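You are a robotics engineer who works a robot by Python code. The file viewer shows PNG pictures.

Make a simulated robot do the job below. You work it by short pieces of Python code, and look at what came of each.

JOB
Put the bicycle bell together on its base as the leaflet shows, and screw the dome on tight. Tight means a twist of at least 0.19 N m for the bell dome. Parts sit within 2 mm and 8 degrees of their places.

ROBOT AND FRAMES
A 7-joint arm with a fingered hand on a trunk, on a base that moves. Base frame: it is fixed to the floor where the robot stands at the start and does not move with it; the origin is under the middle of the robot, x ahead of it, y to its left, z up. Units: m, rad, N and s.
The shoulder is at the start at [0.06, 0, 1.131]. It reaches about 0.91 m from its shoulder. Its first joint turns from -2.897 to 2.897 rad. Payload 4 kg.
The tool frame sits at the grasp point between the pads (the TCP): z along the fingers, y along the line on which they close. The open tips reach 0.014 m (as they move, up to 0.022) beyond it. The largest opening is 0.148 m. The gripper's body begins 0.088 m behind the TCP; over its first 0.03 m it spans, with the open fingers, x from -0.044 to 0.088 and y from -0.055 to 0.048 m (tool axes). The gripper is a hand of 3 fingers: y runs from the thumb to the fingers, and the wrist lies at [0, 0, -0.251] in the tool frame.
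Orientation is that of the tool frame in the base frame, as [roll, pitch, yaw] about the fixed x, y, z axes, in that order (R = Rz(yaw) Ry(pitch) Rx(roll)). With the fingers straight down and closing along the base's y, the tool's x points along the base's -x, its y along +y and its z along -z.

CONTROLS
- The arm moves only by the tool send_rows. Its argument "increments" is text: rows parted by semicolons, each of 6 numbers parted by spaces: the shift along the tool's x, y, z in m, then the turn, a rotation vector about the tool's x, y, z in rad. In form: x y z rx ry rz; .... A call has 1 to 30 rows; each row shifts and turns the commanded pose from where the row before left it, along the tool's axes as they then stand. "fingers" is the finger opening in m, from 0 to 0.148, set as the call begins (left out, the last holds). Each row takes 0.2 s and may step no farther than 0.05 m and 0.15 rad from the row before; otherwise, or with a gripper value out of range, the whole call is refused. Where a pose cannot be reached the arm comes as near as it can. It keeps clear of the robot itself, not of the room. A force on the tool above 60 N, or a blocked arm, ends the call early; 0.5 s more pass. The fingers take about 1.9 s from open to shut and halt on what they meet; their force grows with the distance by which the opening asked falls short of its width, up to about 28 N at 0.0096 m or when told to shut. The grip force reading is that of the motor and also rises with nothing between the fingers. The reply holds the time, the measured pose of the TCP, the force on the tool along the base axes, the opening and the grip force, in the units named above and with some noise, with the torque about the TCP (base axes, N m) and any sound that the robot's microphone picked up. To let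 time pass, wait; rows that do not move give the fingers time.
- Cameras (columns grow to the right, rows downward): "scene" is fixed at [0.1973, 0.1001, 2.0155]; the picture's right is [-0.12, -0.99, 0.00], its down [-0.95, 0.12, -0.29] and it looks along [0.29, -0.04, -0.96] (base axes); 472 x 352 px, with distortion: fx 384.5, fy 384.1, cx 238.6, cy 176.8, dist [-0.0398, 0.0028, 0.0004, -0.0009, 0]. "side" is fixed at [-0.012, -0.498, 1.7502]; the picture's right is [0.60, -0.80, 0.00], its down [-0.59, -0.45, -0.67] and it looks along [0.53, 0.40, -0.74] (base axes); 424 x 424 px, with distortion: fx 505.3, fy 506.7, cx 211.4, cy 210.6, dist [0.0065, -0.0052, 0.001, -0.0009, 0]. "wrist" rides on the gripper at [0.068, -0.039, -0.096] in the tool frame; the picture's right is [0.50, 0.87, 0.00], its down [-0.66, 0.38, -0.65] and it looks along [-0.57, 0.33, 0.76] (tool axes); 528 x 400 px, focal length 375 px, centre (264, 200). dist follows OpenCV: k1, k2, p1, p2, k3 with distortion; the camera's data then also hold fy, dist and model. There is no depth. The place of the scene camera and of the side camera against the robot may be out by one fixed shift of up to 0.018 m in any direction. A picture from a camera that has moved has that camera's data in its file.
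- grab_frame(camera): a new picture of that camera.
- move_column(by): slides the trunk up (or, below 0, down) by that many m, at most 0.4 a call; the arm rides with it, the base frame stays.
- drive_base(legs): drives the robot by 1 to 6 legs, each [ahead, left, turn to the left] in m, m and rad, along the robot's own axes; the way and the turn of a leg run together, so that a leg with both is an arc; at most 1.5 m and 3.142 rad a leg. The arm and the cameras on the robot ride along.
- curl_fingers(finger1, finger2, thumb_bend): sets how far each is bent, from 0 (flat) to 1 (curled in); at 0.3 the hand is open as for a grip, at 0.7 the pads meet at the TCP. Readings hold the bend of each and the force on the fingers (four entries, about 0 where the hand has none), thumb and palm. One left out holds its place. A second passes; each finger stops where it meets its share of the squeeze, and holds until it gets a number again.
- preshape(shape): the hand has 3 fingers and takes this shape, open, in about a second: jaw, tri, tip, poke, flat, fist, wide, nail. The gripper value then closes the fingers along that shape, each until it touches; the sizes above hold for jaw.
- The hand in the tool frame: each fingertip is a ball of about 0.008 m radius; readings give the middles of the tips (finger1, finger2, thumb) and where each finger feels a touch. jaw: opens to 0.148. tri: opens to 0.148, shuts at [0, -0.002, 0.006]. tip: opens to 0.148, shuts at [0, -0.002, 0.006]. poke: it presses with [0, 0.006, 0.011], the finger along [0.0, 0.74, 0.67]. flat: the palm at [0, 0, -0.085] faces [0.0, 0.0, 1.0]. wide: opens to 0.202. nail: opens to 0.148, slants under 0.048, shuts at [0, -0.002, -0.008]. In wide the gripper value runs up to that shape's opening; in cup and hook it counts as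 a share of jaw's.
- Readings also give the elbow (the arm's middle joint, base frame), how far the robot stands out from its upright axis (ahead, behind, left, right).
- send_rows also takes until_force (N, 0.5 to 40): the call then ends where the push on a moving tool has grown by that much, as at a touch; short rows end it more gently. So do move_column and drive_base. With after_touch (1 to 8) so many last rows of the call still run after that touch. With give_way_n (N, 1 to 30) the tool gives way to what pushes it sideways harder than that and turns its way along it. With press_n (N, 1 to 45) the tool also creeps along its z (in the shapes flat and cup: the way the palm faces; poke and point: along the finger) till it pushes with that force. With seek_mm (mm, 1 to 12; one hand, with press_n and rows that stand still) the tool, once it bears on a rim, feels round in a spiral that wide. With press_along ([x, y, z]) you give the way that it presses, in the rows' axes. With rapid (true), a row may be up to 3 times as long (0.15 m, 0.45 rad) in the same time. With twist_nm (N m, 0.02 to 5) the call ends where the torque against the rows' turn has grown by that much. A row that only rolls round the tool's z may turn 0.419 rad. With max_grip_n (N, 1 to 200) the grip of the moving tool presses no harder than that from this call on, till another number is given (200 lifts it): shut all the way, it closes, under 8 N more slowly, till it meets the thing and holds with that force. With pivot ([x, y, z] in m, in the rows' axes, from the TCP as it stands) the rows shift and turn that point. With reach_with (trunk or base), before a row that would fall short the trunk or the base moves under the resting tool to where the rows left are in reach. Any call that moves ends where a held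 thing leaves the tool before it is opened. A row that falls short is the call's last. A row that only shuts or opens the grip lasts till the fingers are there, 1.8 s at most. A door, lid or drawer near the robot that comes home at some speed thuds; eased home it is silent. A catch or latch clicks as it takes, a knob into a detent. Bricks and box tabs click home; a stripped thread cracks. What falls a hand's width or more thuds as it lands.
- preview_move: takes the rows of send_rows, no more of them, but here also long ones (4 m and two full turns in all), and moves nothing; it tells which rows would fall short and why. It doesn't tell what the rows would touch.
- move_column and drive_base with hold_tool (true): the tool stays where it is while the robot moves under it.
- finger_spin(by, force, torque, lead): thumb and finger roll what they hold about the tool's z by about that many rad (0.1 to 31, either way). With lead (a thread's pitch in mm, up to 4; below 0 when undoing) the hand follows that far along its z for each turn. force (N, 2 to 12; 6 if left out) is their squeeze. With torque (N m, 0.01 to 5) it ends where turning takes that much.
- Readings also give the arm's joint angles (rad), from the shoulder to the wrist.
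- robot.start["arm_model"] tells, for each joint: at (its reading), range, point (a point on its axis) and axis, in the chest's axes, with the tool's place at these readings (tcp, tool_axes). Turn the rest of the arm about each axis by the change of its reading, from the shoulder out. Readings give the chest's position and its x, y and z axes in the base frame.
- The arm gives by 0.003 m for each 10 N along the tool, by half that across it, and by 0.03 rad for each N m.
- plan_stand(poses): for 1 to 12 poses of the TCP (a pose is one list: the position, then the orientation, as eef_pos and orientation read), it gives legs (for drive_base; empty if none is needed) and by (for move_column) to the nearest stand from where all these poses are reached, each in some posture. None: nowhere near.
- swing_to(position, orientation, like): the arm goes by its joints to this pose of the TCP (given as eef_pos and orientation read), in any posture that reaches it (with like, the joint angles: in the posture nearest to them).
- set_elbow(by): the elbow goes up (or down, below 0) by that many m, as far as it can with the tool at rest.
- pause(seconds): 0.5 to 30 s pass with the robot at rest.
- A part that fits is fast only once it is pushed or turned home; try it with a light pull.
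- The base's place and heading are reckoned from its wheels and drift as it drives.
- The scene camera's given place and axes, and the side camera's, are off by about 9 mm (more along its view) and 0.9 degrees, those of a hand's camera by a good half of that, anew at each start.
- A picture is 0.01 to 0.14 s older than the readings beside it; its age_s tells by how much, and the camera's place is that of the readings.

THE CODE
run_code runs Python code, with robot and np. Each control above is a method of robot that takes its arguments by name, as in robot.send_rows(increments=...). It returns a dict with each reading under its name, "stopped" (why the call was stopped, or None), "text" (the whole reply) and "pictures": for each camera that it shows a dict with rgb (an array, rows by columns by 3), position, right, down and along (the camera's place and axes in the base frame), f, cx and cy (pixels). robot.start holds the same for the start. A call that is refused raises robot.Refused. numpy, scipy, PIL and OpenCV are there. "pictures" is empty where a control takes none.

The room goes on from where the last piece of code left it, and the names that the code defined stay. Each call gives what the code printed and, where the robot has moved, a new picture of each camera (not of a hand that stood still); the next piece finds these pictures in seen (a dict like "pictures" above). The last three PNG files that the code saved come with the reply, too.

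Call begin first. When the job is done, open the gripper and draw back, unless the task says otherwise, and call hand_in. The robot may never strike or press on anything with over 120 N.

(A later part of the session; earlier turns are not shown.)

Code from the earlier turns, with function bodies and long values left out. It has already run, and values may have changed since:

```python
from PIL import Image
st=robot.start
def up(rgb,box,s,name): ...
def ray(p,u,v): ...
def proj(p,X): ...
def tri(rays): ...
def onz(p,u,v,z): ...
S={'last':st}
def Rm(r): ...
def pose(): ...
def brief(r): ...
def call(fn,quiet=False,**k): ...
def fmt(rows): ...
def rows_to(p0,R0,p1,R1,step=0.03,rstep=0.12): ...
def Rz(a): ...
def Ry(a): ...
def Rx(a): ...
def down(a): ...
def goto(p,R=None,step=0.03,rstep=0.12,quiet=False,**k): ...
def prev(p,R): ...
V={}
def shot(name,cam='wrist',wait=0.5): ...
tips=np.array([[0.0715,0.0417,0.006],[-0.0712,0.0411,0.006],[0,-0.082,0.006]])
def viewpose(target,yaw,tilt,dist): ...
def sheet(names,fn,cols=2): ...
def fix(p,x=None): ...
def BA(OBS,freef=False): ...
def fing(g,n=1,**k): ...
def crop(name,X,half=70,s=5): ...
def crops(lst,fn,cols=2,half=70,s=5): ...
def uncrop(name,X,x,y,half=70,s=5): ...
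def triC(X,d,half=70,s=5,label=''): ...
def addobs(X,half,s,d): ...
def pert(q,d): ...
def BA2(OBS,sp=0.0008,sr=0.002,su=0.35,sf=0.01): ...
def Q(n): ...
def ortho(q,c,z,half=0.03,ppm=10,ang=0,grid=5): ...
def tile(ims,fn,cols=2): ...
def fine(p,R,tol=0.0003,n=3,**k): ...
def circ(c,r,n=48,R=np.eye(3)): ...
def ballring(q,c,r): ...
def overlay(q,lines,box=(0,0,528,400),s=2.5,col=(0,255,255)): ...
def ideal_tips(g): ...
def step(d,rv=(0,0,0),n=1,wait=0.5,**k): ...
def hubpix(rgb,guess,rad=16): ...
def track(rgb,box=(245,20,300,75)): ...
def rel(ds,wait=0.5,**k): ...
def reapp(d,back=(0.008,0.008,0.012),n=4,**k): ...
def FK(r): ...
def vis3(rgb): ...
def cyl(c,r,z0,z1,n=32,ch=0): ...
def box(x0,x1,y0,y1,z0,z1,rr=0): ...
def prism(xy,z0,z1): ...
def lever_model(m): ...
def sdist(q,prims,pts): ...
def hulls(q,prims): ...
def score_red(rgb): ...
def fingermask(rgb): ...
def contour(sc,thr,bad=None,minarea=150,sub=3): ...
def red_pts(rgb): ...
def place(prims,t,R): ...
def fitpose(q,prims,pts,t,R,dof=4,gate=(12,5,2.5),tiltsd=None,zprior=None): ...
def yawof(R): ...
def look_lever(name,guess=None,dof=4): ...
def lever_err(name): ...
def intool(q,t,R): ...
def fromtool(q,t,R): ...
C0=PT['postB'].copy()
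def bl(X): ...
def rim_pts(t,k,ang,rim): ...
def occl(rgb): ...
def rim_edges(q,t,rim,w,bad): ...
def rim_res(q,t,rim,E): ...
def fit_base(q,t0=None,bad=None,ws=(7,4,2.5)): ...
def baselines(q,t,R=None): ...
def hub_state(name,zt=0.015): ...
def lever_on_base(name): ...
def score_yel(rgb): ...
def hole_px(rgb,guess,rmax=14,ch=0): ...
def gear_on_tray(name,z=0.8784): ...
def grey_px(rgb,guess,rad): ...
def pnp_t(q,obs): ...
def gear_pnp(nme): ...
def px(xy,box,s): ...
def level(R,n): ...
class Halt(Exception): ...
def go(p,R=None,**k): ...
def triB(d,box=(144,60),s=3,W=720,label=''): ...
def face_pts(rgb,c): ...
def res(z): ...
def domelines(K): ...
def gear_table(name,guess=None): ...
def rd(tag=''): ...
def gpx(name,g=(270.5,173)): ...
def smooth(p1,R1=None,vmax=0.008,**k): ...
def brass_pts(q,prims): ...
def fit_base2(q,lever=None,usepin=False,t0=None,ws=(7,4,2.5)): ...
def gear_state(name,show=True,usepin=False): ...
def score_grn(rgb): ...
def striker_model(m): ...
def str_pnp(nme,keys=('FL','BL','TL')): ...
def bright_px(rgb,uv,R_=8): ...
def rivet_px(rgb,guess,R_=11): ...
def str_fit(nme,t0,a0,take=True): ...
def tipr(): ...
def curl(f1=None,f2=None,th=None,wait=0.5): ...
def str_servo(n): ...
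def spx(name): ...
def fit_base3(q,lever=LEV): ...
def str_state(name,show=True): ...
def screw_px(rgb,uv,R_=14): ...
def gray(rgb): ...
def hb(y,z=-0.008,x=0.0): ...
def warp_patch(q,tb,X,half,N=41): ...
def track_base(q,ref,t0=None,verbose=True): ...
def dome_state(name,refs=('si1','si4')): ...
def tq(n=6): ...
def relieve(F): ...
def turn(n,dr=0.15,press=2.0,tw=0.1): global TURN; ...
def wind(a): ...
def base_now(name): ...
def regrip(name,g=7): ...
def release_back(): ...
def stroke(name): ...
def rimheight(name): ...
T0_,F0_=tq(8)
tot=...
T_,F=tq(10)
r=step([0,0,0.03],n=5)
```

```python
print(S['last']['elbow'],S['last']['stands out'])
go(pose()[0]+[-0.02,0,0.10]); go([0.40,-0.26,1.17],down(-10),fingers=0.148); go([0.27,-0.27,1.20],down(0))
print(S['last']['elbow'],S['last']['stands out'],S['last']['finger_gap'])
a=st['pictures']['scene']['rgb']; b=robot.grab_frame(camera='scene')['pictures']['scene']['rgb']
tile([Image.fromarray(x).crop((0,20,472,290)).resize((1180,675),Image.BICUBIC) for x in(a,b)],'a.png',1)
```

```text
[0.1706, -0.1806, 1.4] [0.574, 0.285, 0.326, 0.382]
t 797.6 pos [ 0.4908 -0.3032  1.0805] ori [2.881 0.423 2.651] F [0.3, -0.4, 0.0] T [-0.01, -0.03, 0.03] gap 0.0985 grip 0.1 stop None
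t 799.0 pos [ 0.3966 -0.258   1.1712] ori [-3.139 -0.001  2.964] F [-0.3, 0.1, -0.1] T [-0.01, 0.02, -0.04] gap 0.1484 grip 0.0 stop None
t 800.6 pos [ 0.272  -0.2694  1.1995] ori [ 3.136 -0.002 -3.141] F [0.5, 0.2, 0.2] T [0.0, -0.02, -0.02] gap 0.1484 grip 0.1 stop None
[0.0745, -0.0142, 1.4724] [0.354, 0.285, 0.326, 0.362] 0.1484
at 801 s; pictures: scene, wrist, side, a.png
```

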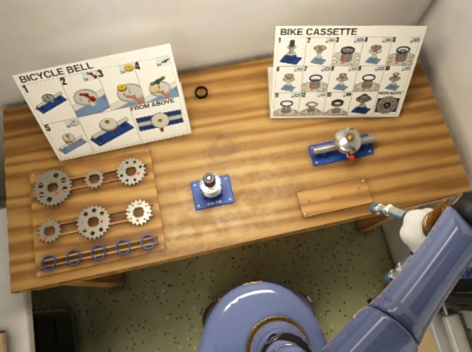

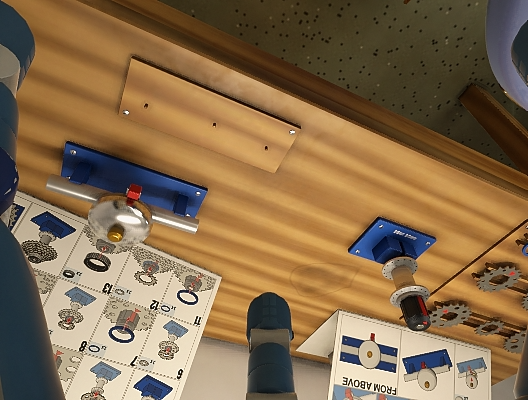

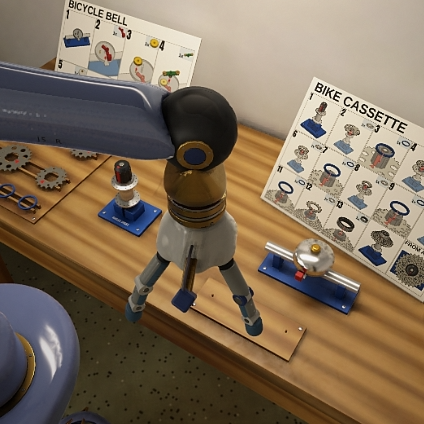

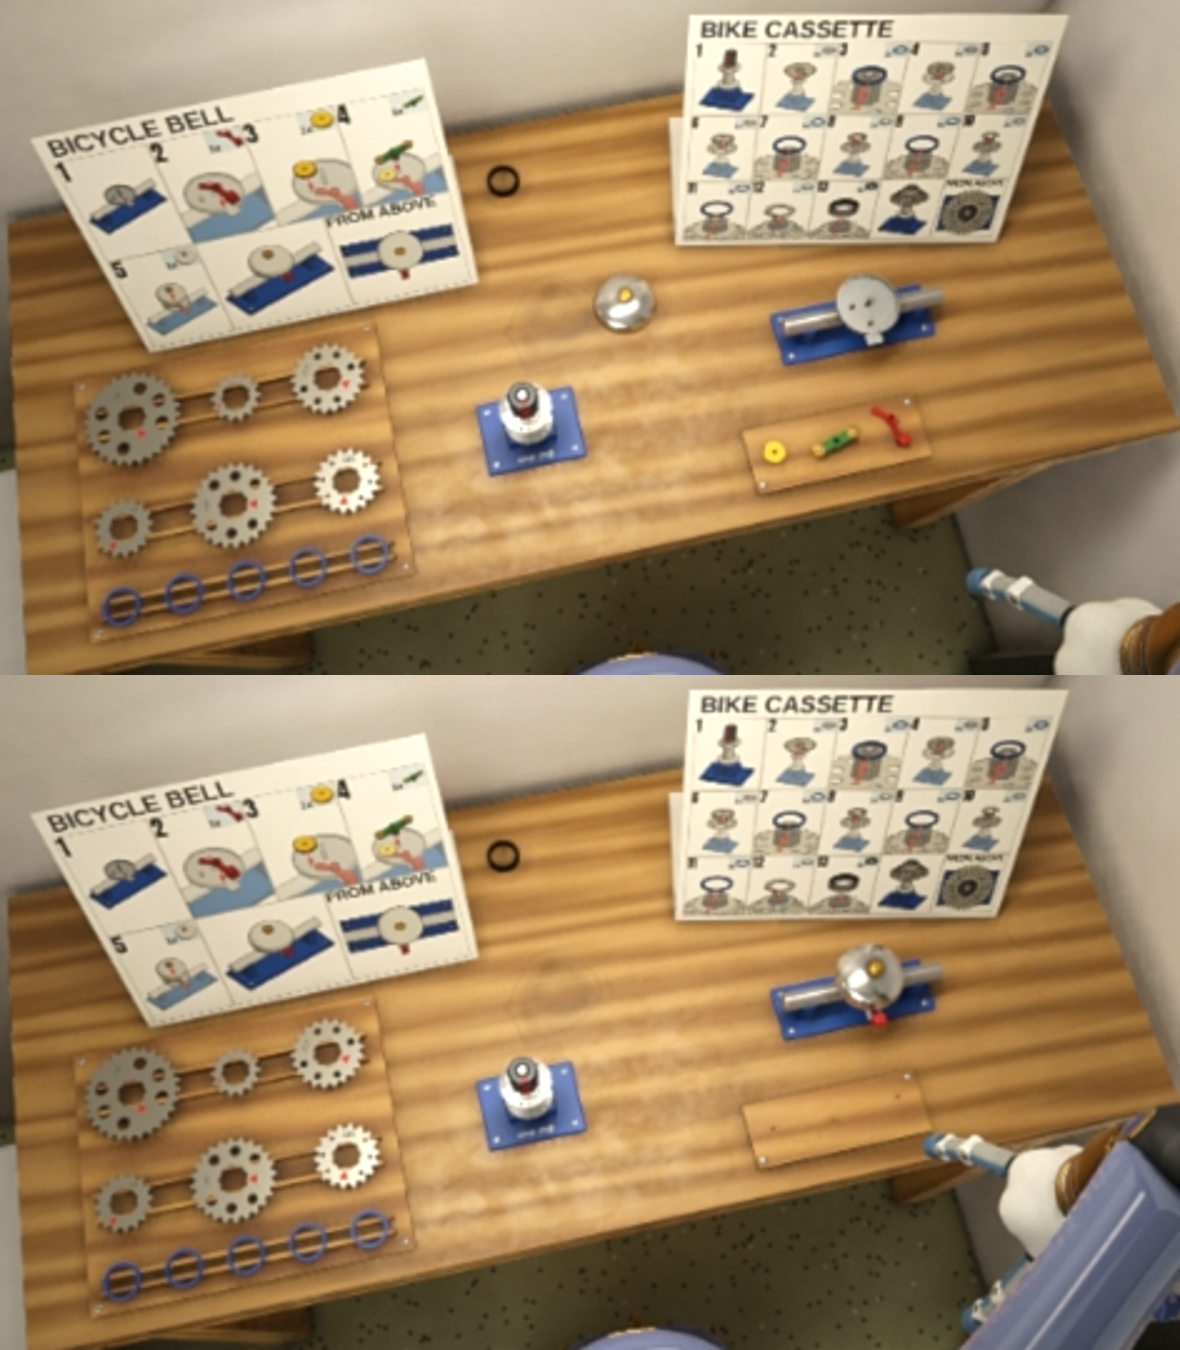

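Request:
hand_in()

```text
Handed in.
```

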